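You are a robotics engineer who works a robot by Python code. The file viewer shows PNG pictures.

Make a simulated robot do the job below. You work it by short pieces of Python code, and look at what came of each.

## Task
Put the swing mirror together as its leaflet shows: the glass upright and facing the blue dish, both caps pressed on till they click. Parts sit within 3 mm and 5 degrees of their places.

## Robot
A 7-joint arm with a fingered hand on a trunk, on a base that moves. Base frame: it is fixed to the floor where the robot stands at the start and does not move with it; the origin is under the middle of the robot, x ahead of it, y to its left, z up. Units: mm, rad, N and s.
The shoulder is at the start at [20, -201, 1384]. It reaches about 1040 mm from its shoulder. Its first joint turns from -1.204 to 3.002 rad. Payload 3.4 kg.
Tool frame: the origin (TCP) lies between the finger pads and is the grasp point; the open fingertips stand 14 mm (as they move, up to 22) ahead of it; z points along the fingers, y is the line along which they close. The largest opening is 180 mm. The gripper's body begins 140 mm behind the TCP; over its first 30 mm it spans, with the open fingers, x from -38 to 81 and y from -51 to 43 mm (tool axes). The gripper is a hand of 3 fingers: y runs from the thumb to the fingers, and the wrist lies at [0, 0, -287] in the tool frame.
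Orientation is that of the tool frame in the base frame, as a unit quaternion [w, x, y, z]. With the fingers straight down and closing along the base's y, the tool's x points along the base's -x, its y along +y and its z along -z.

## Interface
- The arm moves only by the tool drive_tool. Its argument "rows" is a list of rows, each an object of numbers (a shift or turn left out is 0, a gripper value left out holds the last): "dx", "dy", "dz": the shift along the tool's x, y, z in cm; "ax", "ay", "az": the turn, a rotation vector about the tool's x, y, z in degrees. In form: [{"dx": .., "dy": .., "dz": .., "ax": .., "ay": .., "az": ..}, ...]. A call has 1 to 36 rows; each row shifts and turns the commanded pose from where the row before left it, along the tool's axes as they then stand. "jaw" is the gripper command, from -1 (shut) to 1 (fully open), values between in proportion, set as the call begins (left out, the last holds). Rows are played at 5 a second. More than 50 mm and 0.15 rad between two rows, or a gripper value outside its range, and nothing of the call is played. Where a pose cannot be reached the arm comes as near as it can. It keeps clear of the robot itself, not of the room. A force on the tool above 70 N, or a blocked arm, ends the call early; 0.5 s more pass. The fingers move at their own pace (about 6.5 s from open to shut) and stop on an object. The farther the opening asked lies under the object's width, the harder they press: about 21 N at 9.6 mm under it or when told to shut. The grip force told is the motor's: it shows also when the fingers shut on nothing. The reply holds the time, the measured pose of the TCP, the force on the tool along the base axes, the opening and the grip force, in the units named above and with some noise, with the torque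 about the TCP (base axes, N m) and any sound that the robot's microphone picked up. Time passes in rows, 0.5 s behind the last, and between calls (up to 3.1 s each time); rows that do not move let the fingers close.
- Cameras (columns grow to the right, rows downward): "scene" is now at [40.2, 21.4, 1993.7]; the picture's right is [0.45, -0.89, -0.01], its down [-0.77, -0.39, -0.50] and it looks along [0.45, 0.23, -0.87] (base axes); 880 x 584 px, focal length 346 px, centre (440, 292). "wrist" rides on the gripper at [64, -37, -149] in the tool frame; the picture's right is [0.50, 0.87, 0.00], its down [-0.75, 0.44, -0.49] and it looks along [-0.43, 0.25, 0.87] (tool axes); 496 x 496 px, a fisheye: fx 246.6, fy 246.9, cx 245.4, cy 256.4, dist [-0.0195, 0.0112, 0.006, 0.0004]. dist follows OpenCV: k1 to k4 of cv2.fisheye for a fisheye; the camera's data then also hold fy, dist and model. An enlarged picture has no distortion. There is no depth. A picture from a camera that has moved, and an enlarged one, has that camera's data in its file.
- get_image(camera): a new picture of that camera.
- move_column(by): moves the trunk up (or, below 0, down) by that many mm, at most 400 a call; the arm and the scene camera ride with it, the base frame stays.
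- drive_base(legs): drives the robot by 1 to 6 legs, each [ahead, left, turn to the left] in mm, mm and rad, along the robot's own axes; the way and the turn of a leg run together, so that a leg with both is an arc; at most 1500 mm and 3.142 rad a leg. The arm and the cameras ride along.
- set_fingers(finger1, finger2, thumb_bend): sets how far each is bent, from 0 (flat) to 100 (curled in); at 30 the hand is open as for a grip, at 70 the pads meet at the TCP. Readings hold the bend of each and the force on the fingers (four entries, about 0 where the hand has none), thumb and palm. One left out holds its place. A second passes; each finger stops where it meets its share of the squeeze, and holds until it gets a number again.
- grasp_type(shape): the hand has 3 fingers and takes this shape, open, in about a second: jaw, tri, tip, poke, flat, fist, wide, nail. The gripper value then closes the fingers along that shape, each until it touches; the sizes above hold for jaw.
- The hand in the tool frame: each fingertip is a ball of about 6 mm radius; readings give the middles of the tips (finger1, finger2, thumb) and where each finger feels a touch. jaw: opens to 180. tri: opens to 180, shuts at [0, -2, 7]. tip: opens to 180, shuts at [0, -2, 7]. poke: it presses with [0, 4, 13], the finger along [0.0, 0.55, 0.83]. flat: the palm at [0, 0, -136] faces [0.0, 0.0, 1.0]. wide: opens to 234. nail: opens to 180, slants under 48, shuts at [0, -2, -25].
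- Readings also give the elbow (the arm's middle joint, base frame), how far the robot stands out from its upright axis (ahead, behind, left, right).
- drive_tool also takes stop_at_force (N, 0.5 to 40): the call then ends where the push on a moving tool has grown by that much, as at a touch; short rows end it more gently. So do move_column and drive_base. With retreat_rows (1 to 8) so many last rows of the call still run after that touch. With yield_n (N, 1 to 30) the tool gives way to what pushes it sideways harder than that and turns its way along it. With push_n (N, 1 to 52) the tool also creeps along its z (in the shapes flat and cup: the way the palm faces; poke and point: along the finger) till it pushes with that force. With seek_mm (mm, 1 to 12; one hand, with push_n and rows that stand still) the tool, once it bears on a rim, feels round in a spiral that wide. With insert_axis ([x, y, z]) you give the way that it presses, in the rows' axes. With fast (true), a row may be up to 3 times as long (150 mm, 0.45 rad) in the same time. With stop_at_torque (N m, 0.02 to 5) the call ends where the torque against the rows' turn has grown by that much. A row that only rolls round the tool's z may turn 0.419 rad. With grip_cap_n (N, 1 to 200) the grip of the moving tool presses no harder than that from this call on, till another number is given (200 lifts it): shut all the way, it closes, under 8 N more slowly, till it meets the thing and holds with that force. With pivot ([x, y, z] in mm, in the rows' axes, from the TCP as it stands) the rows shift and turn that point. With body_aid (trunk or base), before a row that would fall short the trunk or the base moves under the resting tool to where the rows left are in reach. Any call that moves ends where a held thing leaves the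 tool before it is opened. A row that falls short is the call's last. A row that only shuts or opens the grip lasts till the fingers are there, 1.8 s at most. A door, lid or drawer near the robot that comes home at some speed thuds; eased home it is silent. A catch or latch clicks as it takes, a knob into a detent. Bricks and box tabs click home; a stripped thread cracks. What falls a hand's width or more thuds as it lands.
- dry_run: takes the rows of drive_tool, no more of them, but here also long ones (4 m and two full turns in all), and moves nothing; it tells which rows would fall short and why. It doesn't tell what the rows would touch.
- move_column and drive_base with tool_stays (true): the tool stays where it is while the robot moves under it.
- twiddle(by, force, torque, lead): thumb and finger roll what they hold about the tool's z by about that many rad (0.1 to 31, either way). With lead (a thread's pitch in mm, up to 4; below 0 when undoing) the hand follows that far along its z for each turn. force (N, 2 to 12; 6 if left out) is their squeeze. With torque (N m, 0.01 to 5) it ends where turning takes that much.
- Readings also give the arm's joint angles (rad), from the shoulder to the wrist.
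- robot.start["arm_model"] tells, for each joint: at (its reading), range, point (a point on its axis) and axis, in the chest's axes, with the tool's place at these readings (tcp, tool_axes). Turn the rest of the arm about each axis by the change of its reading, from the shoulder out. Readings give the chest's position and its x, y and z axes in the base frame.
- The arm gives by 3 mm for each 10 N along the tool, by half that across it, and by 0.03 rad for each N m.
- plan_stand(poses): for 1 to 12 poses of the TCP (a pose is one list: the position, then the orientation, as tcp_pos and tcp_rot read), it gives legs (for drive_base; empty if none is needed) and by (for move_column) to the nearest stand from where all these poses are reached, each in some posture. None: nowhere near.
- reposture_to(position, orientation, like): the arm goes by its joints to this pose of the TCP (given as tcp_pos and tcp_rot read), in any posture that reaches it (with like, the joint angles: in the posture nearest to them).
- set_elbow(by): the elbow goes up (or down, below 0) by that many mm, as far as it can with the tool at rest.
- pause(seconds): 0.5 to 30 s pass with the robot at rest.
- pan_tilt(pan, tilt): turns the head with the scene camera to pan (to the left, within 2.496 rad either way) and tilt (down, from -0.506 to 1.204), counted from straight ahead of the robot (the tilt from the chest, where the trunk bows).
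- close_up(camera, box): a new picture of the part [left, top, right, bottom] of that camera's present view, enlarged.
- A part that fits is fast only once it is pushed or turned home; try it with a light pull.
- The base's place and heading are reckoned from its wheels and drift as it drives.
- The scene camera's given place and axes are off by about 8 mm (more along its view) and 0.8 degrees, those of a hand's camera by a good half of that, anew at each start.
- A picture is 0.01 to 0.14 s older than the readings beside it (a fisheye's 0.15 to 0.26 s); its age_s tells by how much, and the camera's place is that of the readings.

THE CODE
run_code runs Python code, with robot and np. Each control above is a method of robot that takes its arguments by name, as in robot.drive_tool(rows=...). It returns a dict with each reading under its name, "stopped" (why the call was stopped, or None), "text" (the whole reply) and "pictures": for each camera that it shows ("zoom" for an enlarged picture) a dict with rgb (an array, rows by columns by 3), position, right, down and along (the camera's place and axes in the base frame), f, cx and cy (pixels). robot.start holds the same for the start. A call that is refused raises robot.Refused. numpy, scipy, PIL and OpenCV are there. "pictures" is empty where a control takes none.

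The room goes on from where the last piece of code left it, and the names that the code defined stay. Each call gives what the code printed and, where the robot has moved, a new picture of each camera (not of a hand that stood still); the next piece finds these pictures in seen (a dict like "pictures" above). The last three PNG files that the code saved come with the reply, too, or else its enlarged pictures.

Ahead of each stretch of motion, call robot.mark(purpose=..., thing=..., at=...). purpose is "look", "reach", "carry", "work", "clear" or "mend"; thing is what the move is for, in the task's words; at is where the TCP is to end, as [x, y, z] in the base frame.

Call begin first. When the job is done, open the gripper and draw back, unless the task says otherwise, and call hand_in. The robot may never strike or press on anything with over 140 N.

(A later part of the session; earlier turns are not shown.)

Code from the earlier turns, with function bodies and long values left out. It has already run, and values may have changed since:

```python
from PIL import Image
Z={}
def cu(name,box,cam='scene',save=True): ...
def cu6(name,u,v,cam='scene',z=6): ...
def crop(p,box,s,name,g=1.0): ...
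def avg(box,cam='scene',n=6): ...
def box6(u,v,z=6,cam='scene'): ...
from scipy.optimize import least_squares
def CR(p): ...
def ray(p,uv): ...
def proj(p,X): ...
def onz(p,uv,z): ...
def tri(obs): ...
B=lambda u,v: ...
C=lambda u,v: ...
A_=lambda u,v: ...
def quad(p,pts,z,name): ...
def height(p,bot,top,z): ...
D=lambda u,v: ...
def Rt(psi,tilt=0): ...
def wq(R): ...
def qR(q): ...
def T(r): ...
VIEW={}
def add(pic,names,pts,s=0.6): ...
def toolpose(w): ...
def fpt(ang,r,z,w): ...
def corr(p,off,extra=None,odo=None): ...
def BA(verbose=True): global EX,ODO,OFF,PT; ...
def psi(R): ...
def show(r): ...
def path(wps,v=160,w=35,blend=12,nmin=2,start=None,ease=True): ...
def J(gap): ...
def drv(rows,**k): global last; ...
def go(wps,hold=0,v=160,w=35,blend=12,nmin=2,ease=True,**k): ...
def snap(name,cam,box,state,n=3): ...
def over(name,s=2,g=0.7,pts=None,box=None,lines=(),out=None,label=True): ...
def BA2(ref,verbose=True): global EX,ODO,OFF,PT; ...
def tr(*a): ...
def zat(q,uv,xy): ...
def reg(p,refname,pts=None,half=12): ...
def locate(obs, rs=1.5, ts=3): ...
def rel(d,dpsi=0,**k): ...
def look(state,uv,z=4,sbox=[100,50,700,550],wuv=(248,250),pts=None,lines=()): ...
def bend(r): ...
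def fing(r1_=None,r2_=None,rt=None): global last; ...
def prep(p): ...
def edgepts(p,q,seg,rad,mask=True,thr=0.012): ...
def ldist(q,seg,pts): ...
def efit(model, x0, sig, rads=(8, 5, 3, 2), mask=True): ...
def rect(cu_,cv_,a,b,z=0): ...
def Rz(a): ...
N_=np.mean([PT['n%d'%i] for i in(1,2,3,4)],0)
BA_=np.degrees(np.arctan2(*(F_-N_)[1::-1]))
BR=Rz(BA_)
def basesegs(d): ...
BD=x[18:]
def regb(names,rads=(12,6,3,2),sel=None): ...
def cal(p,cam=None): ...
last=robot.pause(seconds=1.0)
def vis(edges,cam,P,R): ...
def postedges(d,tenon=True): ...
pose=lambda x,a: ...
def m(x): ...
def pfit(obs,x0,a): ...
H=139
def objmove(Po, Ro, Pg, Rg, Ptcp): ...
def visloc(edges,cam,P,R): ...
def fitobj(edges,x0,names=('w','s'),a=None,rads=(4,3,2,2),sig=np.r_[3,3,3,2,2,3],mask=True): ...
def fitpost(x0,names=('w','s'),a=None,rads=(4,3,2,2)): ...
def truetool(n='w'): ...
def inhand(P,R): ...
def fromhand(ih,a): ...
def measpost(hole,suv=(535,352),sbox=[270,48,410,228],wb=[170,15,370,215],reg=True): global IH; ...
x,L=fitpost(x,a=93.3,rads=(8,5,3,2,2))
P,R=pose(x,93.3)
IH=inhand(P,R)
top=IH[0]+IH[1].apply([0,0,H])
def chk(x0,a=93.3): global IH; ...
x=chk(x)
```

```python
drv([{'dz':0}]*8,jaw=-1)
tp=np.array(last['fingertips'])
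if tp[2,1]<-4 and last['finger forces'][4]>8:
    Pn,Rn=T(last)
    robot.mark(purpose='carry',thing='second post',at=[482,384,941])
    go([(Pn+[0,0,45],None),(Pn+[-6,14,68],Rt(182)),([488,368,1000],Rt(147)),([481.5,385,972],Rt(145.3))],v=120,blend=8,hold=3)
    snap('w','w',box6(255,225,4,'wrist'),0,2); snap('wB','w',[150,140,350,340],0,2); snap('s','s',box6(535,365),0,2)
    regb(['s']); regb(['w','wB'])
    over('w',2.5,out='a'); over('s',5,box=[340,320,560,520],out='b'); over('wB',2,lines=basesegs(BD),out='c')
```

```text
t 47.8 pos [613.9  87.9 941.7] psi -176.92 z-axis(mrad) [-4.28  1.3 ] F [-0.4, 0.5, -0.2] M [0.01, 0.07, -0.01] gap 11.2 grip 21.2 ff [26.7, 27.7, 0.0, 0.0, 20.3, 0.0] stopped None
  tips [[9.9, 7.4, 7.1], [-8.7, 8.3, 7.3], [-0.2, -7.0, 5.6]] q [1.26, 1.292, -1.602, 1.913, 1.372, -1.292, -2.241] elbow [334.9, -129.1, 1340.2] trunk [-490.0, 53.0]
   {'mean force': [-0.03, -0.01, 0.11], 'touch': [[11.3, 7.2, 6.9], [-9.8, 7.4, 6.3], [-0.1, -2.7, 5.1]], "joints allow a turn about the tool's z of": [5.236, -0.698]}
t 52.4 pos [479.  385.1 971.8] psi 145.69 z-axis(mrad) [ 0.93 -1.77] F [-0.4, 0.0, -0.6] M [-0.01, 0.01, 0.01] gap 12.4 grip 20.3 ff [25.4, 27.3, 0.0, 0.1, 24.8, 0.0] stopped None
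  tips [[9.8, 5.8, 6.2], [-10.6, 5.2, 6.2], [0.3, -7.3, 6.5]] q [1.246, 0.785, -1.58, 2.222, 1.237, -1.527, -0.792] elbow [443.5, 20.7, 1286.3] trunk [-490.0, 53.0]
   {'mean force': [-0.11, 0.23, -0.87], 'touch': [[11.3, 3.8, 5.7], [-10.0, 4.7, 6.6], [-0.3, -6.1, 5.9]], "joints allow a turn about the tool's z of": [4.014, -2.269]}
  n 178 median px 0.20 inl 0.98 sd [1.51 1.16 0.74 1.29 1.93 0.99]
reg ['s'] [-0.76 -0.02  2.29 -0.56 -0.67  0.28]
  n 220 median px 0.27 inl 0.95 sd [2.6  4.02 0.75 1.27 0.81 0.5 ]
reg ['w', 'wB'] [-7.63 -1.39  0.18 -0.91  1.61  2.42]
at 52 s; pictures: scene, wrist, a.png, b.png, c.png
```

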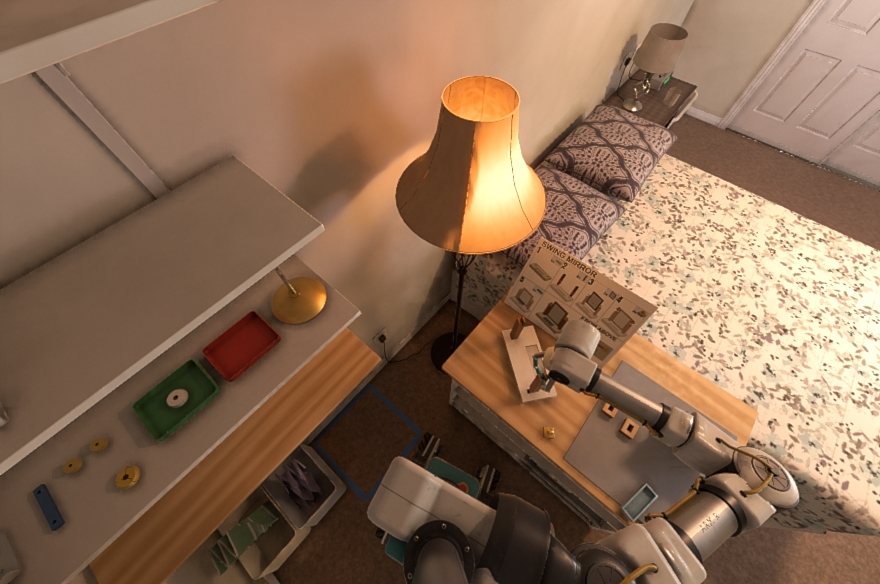

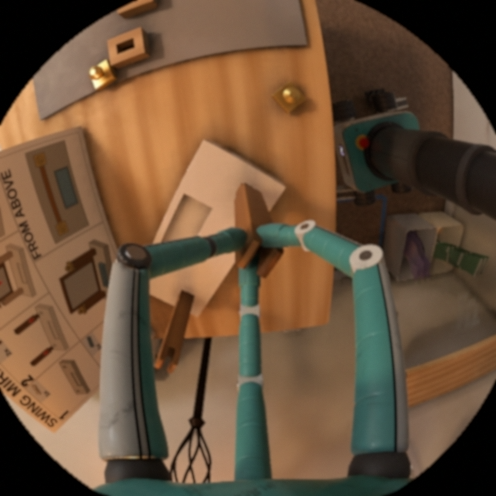

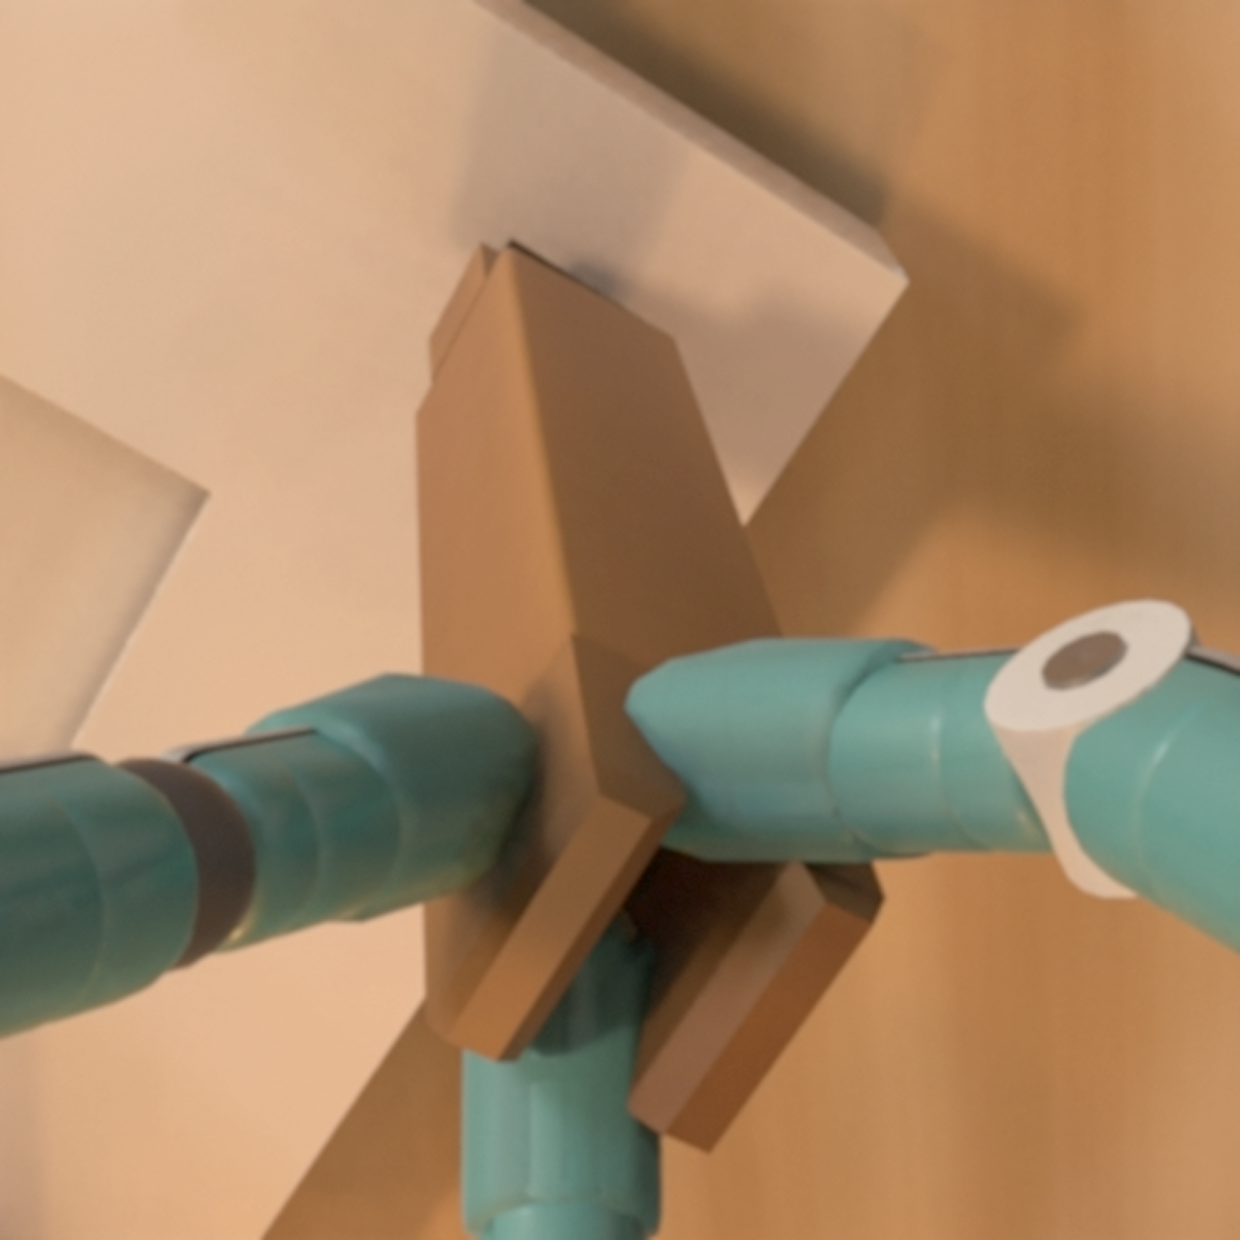

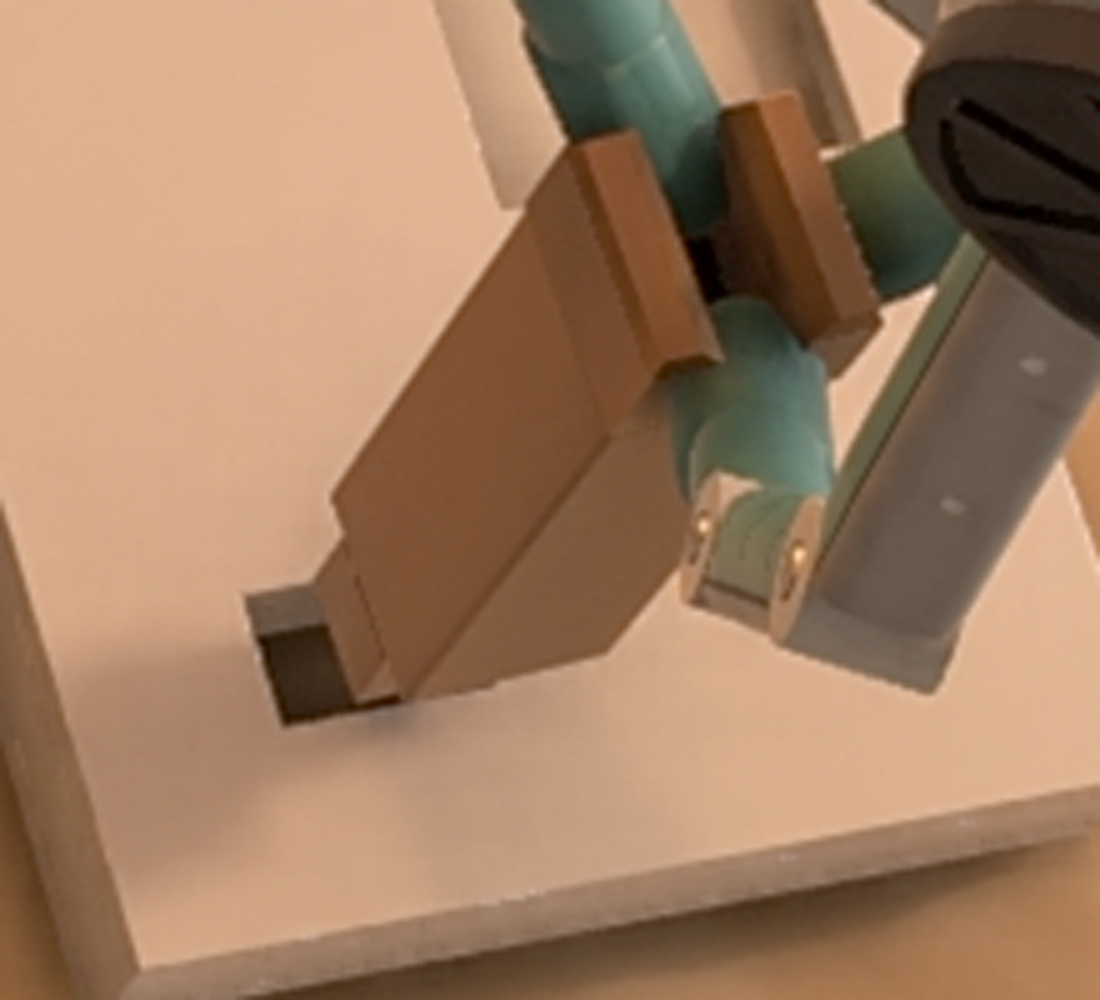

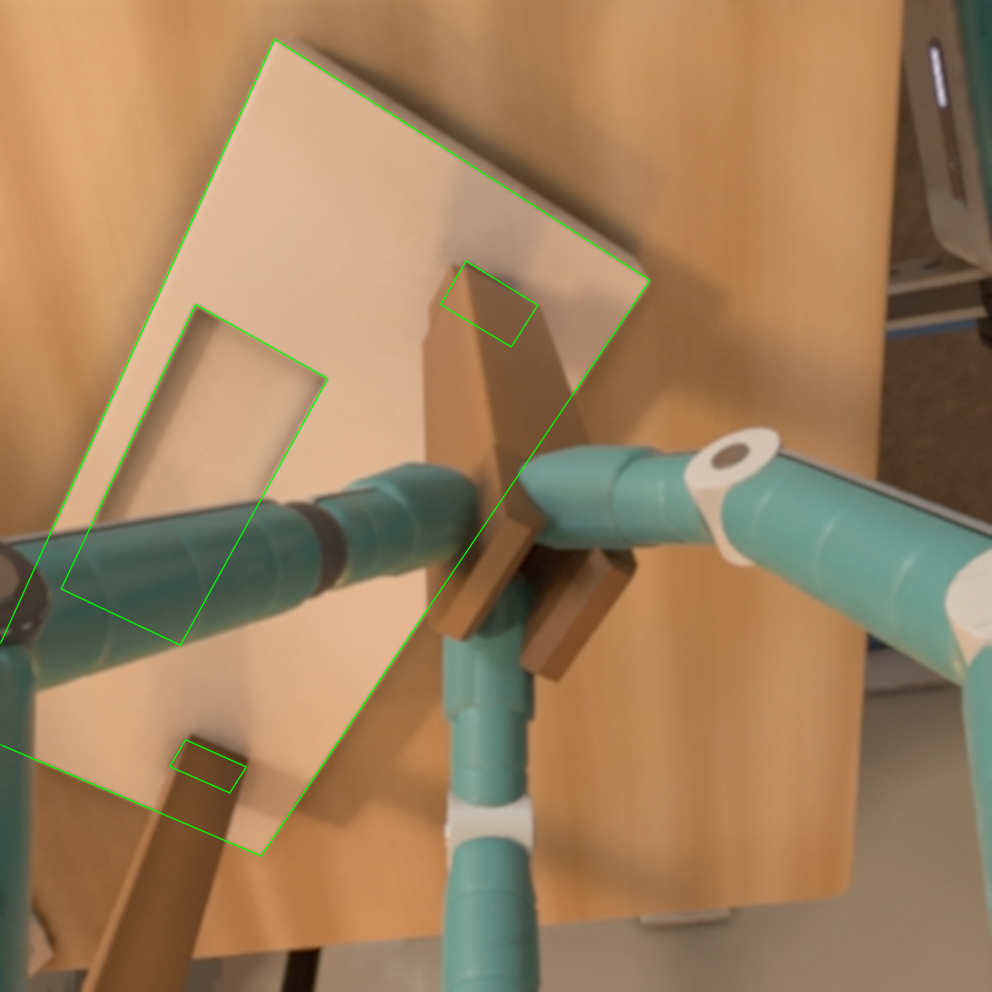

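```python
x=pfit([('s',(-11.6,11.6,0),(407,700)),('w',(-11.6,11.6,0),(675,338)),('s',(11.6,11.6,0),(331,498)),('s',(11.25,11,H),(577,143)),('w',(11.25,11,H),(708,1153)),('s',(-11.25,11,H),(664,364)),('w',(-11.25,11,H),(873,924)),('w',(11.25,-11,H),(448,1040))],np.r_[N_+[0,0,30],0,0,0],BA_)
x,L=fitpost(x); P,R=pose(x,BA_); IH=inhand(P,R); Pt=truetool()[0]; print(IH[0],IH[0]+IH[1].apply([0,0,H]),P+R.apply([0,0,-19])-N_)
if np.abs(x[3:]).max()<5:
    go([objmove(P,R,N_+[0,0,21.5],BR,Pt)],v=30,w=6,hold=4)
    P,R,Pt=measpost(N_,suv=(535,365),sbox=[340,320,520,500],wb=[150,140,350,340])
```

```text
pfit [479.8  383.67 845.16  -2.15  -2.68   2.23] [-0.46  0.6  -0.01 -0.38 -0.09 -0.69 -0.26 -1.43  0.26  0.55 -1.01 -1.14  1.65 -1.69 -1.71  0.31]
  n 213 median px 0.29 inl 0.94 sd [0.06 0.11 0.11 0.06 0.03 0.12]
obj [479.98 383.34 845.61  -2.11  -2.83   1.82]
[  0.44  -0.24 127.84] [  0.74   7.39 -10.95] [ 3.36 -3.96 13.06]
t 54.6 pos [484.3 381.8 962. ] psi 143.50 z-axis(mrad) [-37.65  34.74] F [-0.4, 0.1, 0.5] M [-0.02, 0.0, -0.03] gap 12.2 grip 20.7 ff [24.5, 26.8, 0.1, 0.0, 25.7, 0.0] stopped None
  tips [[9.8, 5.8, 6.2], [-10.6, 5.2, 6.2], [-0.3, -8.9, 6.8]] q [1.22, 0.813, -1.562, 2.189, 1.26, -1.475, -0.819] elbow [436.5, 11.7, 1283.1] trunk [-490.0, 53.0]
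   {'mean force': [-0.18, 0.1, 1.0], 'touch': [[10.2, 4.2, 5.9], [-11.2, 3.8, 6.8], [0.5, -5.8, 5.9]], "joints allow a turn about the tool's z of": [4.014, -2.094]}
  n 178 median px 0.23 inl 0.97 sd [1.26 1.18 0.76 1.31 1.63 1.  ]
reg ['s'] [-0.38  0.18  2.25 -0.36 -0.93  0.45]
  n 201 median px 0.26 inl 0.90 sd [1.72 1.31 0.67 0.42 0.48 0.38]
reg ['w', 'wB'] [-4.52  0.05  0.36 -0.89  1.05  1.21]
  n 229 median px 0.26 inl 0.93 sd [0.06 0.13 0.09 0.06 0.03 0.12]
obj [480.12 384.67 835.18  -0.37  -0.53  -0.41]
tenon tip - hole [ 2.74 -2.05  2.6 ] uv [-0.1  -3.42  2.6 ]
tcp [484.26 382.01 963.2 ] [-36.61  33.06] in hand [  0.95  -1.38 128.1 ] [  0.3    7.01 -10.65]
at 55 s; pictures: scene, wrist, a.png
```

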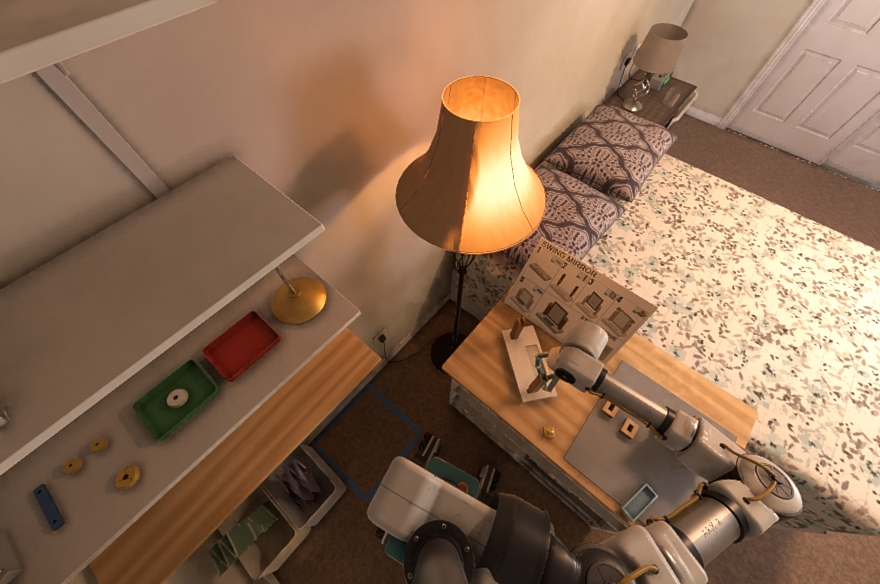

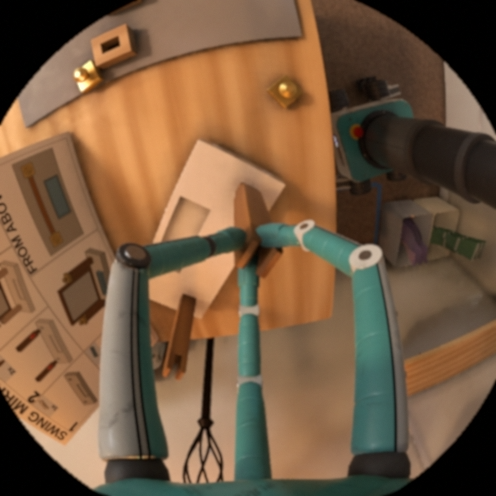

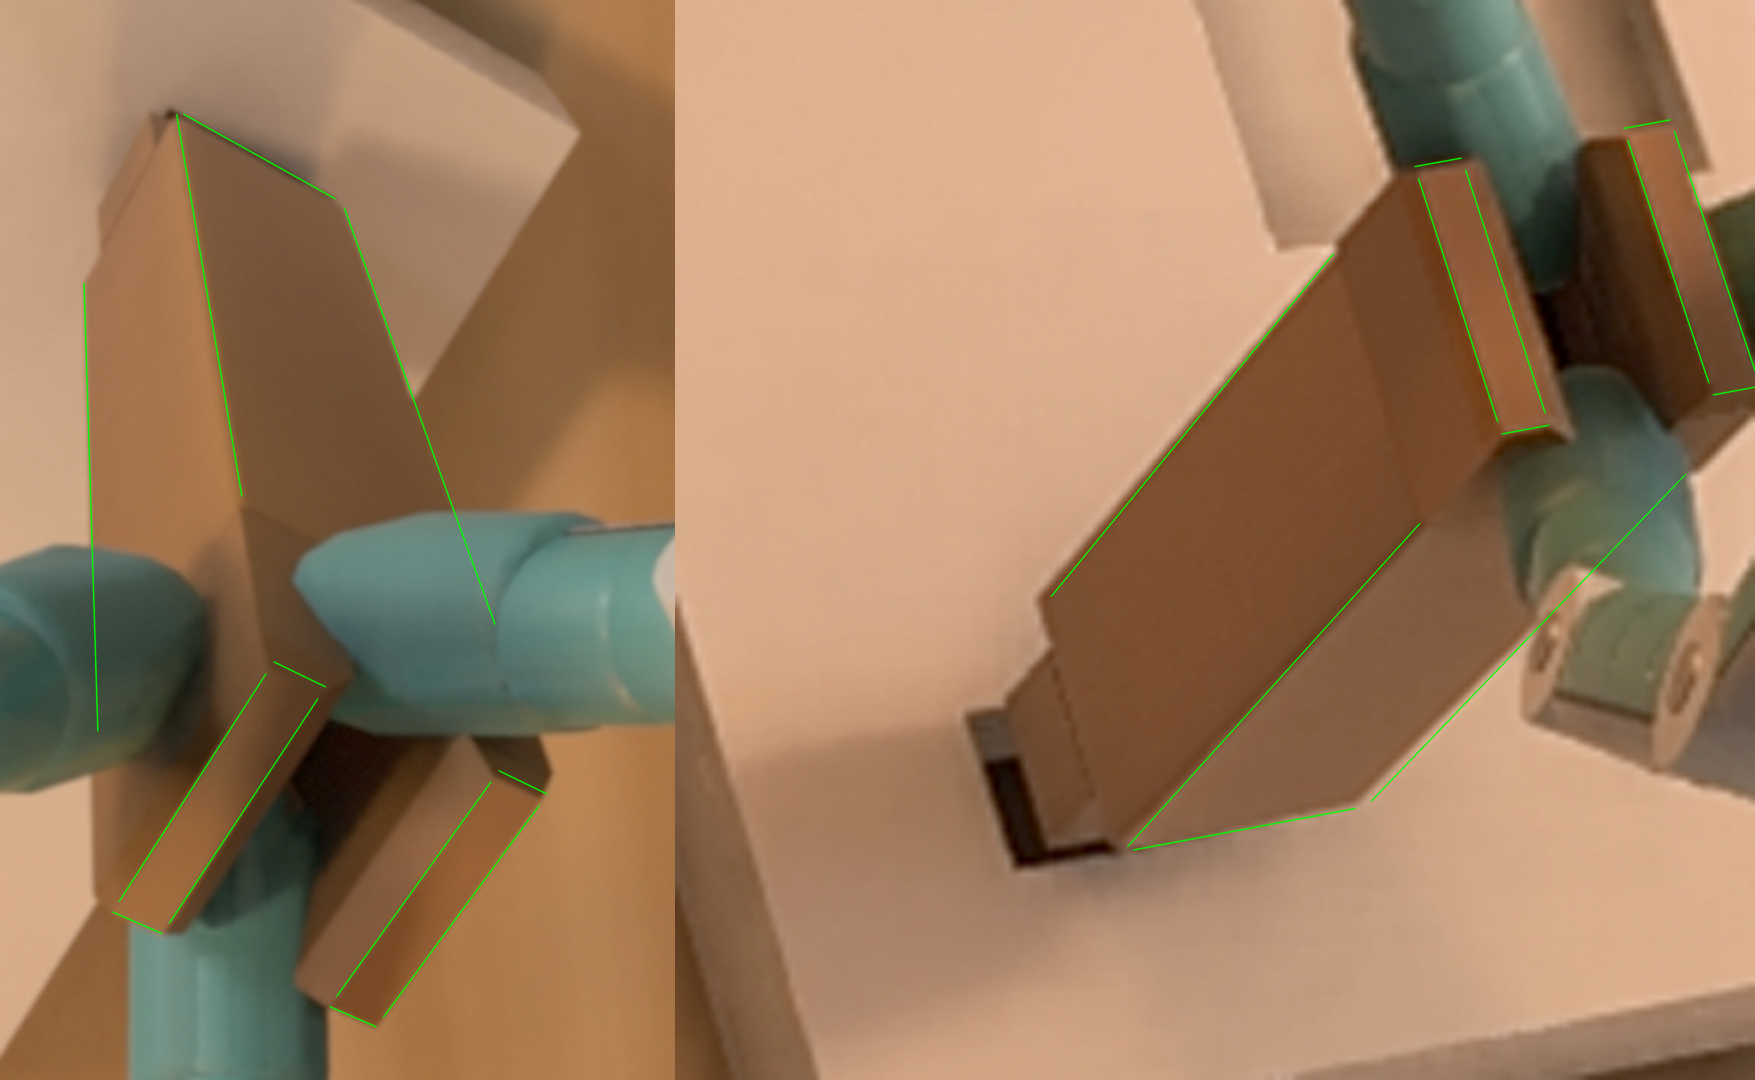

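```python
Pn,Rn=T(last); d=BR.apply([0.1,3.7,0])
go([(Pn+[0,0,2]+0.2*d,None),(Pn+[0,0,2]+d,None)],v=12,blend=0,ease=False,hold=3)
P,R,Pt=measpost(N_,suv=(535,365),sbox=[340,320,520,500],wb=[150,140,350,340])
```

```text
t 55.9 pos [480.5 385.5 963. ] psi 143.50 z-axis(mrad) [-37.65  34.74] F [0.0, 0.8, -0.3] M [0.03, -0.03, -0.03] gap 12.2 grip 21.5 ff [23.3, 26.3, 0.0, 0.1, 25.7, 0.0] stopped None
  tips [[9.3, 4.4, 5.8], [-10.6, 5.2, 6.2], [-0.3, -8.9, 6.8]] q [1.22, 0.808, -1.562, 2.199, 1.258, -1.478, -0.805] elbow [439.5, 13.6, 1284.0] trunk [-490.0, 53.0]
   {'mean force': [0.02, -0.2, -0.73], 'touch': [[10.4, 3.0, 5.7], [-10.2, 4.4, 6.0], [0.2, -6.5, 6.0]], "joints allow a turn about the tool's z of": [4.014, -2.269]}
  n 181 median px 0.22 inl 0.95 sd [1.25 1.17 0.77 1.3  1.63 0.98]
reg ['s'] [-0.37  0.1   2.16 -0.37 -0.87  0.33]
  n 214 median px 0.25 inl 0.91 sd [1.75 1.29 0.67 0.41 0.49 0.37]
reg ['w', 'wB'] [-4.03  0.    1.1  -0.19  1.12  2.  ]
  n 220 median px 0.26 inl 0.98 sd [0.06 0.08 0.1  0.04 0.03 0.11]
obj [476.5  388.12 836.23   0.05  -0.71  -0.51]
tenon tip - hole [-0.82  1.53  3.65] uv [0.78 1.56 3.65]
tcp [479.98 384.68 964.38] [-36.38  33.05] in hand [ -0.05  -1.43 128.24] [  0.37   6.69 -10.53]
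at 56 s; pictures: scene, wrist, a.png
```

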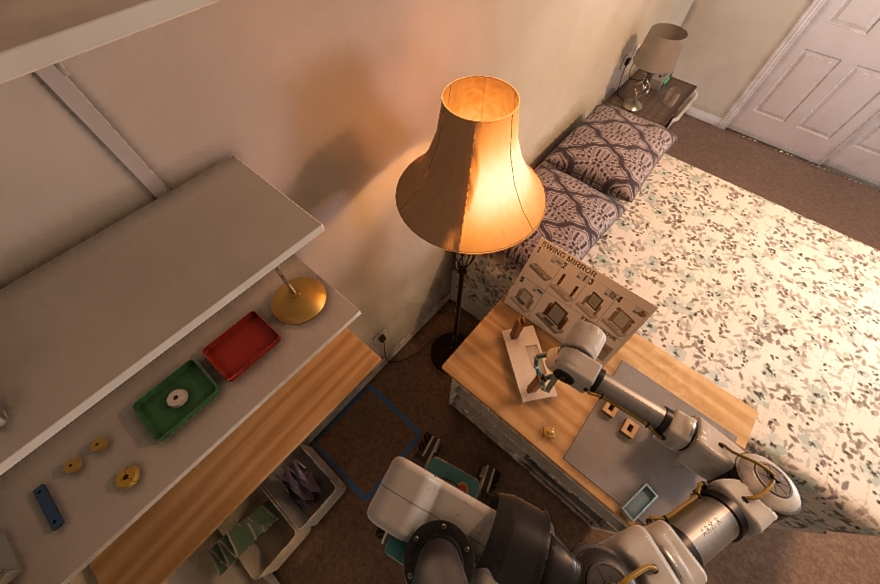

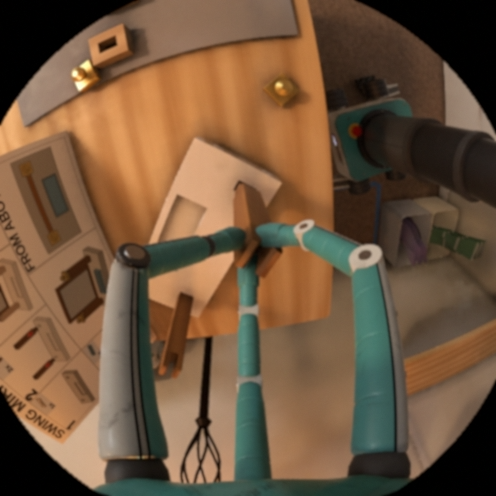

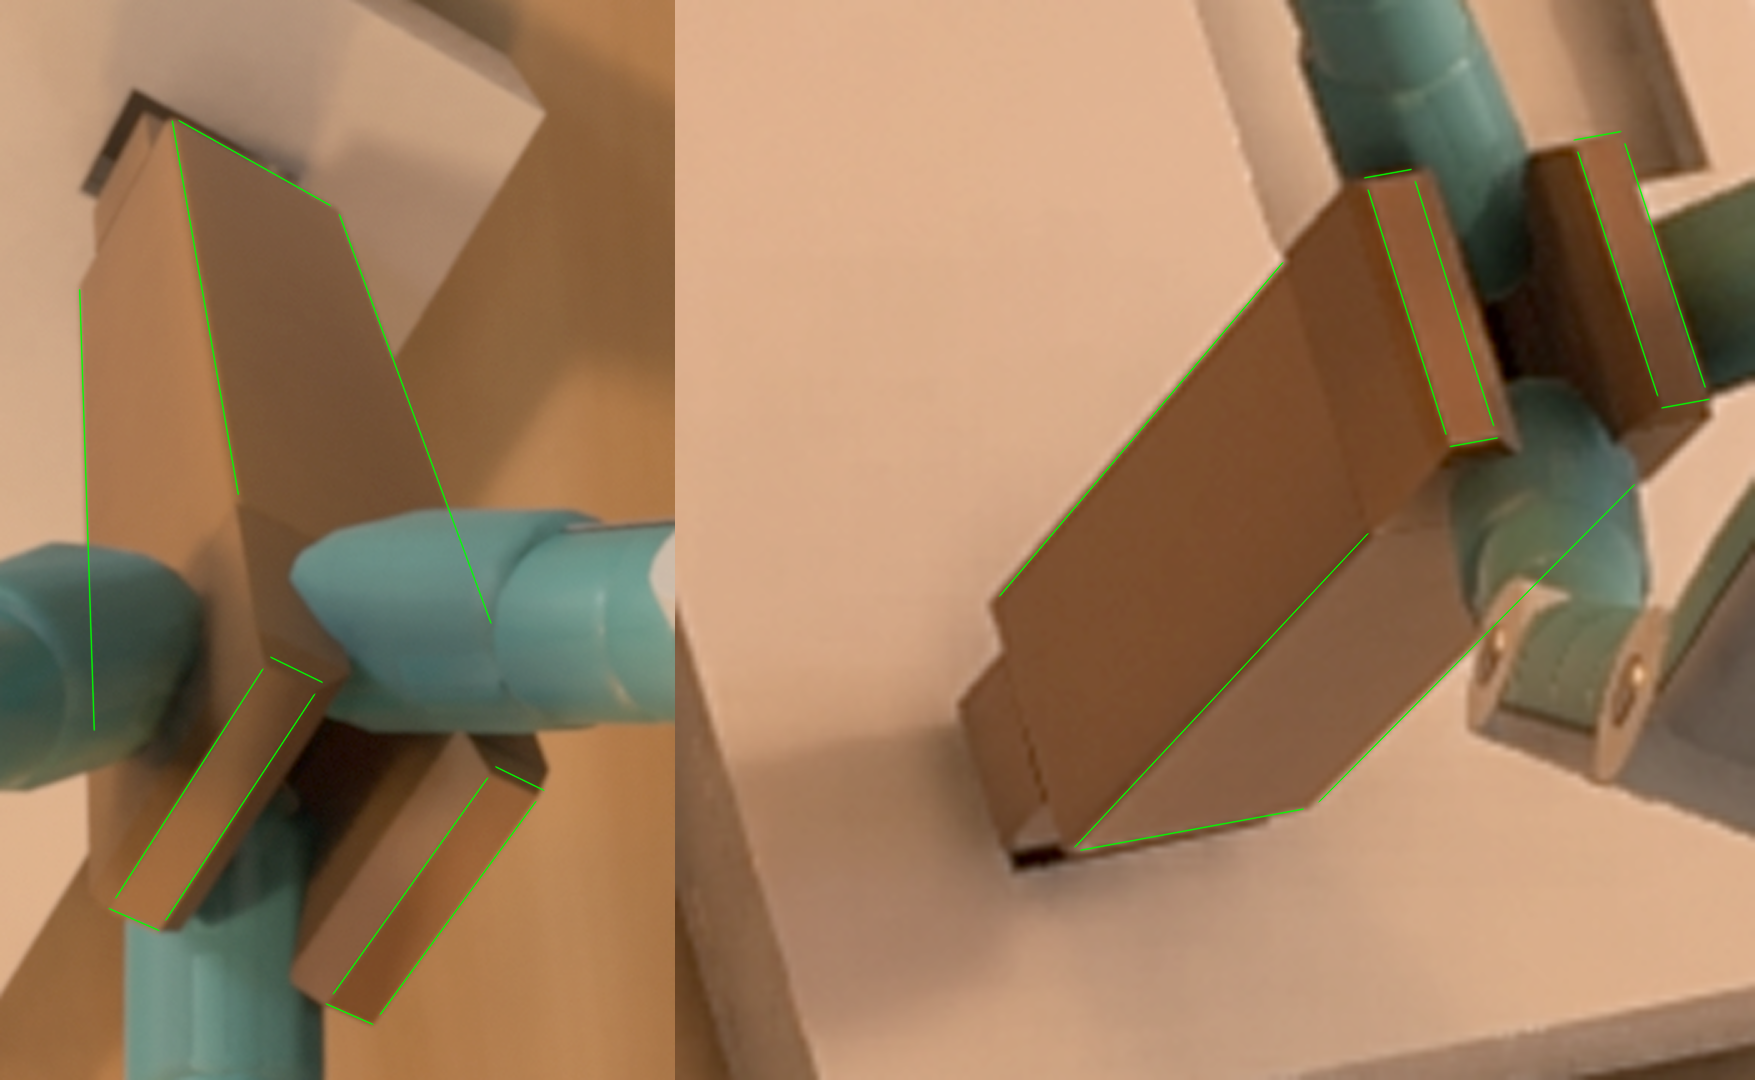

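```python
Pn,Rn=T(last); d=BR.apply([-0.8,-1.5,0])
rows=path([(Pn+d,None)],v=20,nmin=1,ease=False)+[{'dz':0}]+path([(Pn+[0,0,-9],None),(Pn+[1.2,0,-18],None),(Pn+[1.2,0,-27],None)],v=14,blend=1,ease=False)
drv(rows,stop_at_force=10)
P,R,Pt=measpost(N_,suv=(535,365),sbox=[340,340,520,520],wb=[150,140,350,340])
```

```text
t 58.7 pos [482.4 384.7 941. ] psi 143.66 z-axis(mrad) [-37.73  39.18] F [0.3, -0.5, 8.3] M [0.0, 0.05, -0.01] gap 13.0 grip 20.7 ff [23.8, 25.2, 0.0, 0.1, 27.4, 0.0] stopped None
  tips [[9.3, 4.4, 5.8], [-10.2, 4.2, 5.8], [-0.6, -10.7, 6.5]] q [1.185, 0.801, -1.58, 2.164, 1.216, -1.447, -0.826] elbow [435.4, 16.1, 1273.1] trunk [-490.0, 53.0]
   {'touch': [[10.3, 2.7, 5.5], [-10.0, 3.2, 6.2], [0.2, -6.8, 6.7]], "joints allow a turn about the tool's z of": [4.014, -2.269]}
  n 161 median px 0.28 inl 0.93 sd [3.45 3.21 1.24 3.38 4.46 2.55]
reg ['s'] [-44.85  -5.6   -7.46  -0.77  58.24 -13.19]
  n 193 median px 0.26 inl 0.97 sd [2.27 3.71 0.66 1.06 0.62 0.34]
reg ['w', 'wB'] [-10.41 -10.94   0.06  -3.83   2.9    2.74]
  n 172 median px 0.26 inl 0.97 sd [0.06 0.11 0.17 0.06 0.03 0.12]
obj [477.44 386.67 814.    -0.75  -0.77  -0.35]
tenon tip - hole [  0.14  -0.17 -18.58] uv [ -0.06  -0.21 -18.58]
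tcp [480.41 385.29 942.13] [-26.26  28.38] in hand [  1.58  -1.66 128.16] [  0.22   6.2  -10.62]
at 59 s; pictures: scene, wrist, a.png
```

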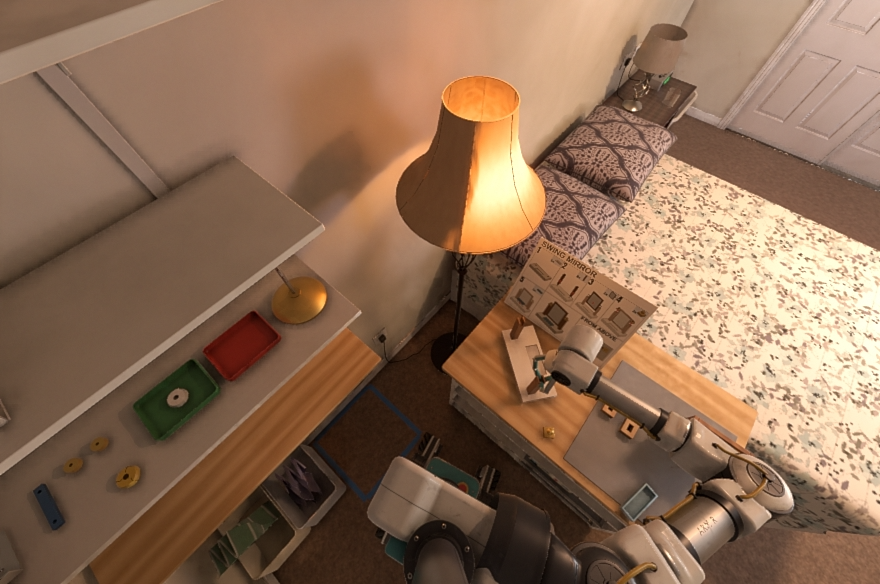

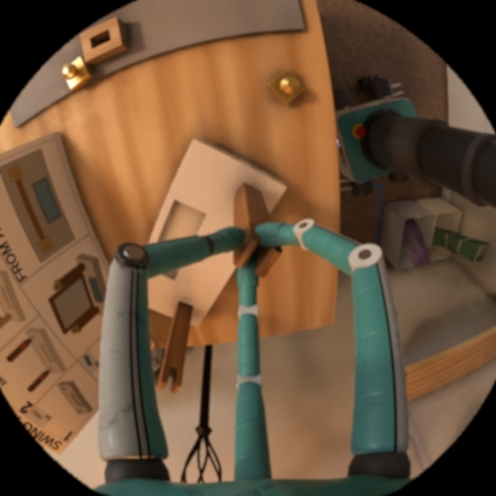

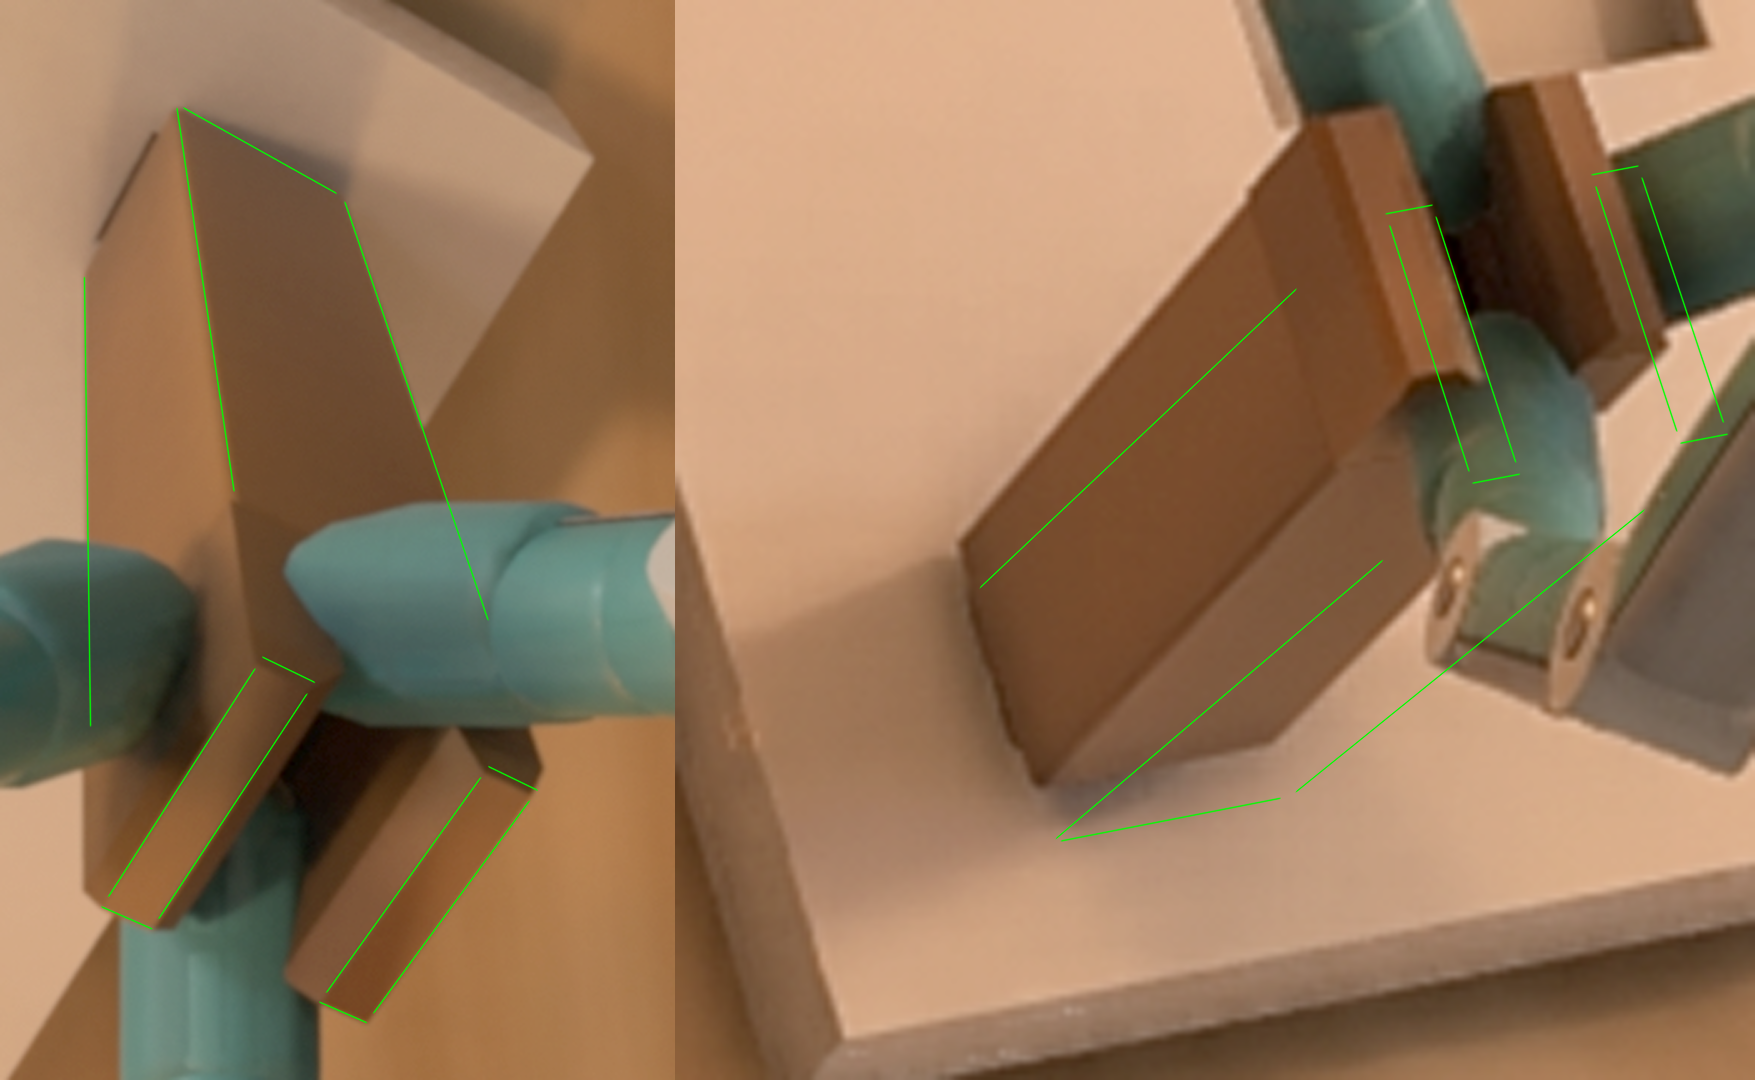

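```python
def efit(model,x0,sig,rads=(8,5,3,2),mask=True):
    x=np.array(x0,float); x0=x.copy()
    for rad in rads:
        E=[[edgepts(prep(p),q,s,rad,mask) for s in segs] for p,q,segs in model(x)]; c=max(0.7,rad/4)
        raw=lambda x:np.concatenate([ldist(q,s,e) for (p,q,segs),Ep in zip(model(x),E) for s,e in zip(segs,Ep) if e])
        def res(x):
            f=raw(x); return np.r_[np.sign(f)*c*np.sqrt(np.log1p((f/c)**2)),1.0*(x-x0)/sig]
        s=least_squares(res,x); x=s.x
    f=raw(x); print('  n',len(f),'median px %.2f'%np.median(np.abs(f)),'inl %.2f'%np.mean(np.abs(f)<1),'sd',np.sqrt(np.diag(np.linalg.pinv(s.jac.T@s.jac)))*.7)
    return x
for n in ['parts0','parts1','wmir1','w0','dish0','dish1','wdish1','wcap1','base0','wbase1','base1','w0d']:
    Z[n]['cam']=VIEW[n][0]; Z[n]['q']=corr(Z[n],OFF[VIEW[n][0]],EX[VIEW[n]],ODO.get(VIEW[n][1]))
Z['w0b']['cam']='w'; Z['w0b']['q']=corr(Z['w0b'],OFF['w'],EX[('w',0)],ODO[0])
# mirror frame: origin mid pin axis, u along pins, -v = glass side
def miredges(d,zlo=-75):
    w,t,h,bw,bh=d[:5]; E=[]
    for j in(1,-1):
        E.append(((-w+3,j*t,h),(-25,j*t,h),[(0,0,1)])); E.append(((25,j*t,h),(w-3,j*t,h),[(0,0,1)]))
        E.append(((j*w,-t+1,h),(j*w,t-1,h),[(0,0,1)]))
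        for i in(1,-1): E.append(((i*w,j*t,zlo),(i*w,j*t,h-3),[(i,0,0),(0,j,0)]))
    return E
def pinsegs(cam,P,R,d):
    w,t,h,bw,bh,rp,ce,pe,rc=d; c=R.inv().apply(cam['position']-P); n=np.array([0,-c[2],c[1]]); n/=np.linalg.norm(n); out=[]
    for i in(1,-1):
        for k in(1,-1): out.append(np.array([[i*(ce+3),0,0],[i*(pe-2),0,0]])+k*rp*n)
    return out
def circ(u,r): a=np.linspace(0,2*np.pi,25); return np.c_[np.full(25,u),r*np.cos(a),r*np.sin(a)]
MD=np.array([79,6.3,80,10,10,3.5,86.5,110,6])
MA=-86.4; x0=np.r_[(PT['pinL']+PT['pinR'])/2,0,0,0]; names=['parts0','parts1','wmir1','w0b']
def m(x):
    P,R=pose(x,MA); P0_,R0_=pose(x0,MA)
    return [(Z[n],cal(Z[n]),[P+R.apply(s) for s in visloc(miredges(x[6:]),cal(Z[n]),P0_,R0_)+pinsegs(cal(Z[n]),P,R,x[6:])]) for n in names]
x=efit(m,np.r_[x0,MD],np.r_[2,2,2,1,1,1,np.ones(9)],(6,4,3,2,2)); print(x); MD=x[6:]; XM=x[:6]
P,R=pose(x,MA); ex=[P+R.apply(circ(i*u,r)) for i in(1,-1) for u,r in[(MD[6],MD[8]),(MD[7],MD[5])]]
over('parts1',2,box=[280,200,880,560],lines=m(x)[1][2]+ex,out='a')
bar=[P+R.apply([[-69,-MD[1],MD[2]-10],[69,-MD[1],MD[2]-10]])]
over('w0b',2.5,lines=m(x)[3][2]+ex+bar,out='b'); over('parts0',3,box=[380,150,800,460],lines=ex+bar,out='c');
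```

```text
n 623 median px 0.27 inl 0.91 sd [0.07 0.05 0.15 0.04 0.06 0.03 0.04 0.03 0.17 0.7  0.7  0.05 0.7  0.7  0.7 ]
[688.28 -62.07 892.48   0.04   0.05  -0.13  79.45   5.71  83.36  10.    10.     2.7   86.5  110.     6.  ]
at 59 s; pictures: a.png, b.png, c.png
```

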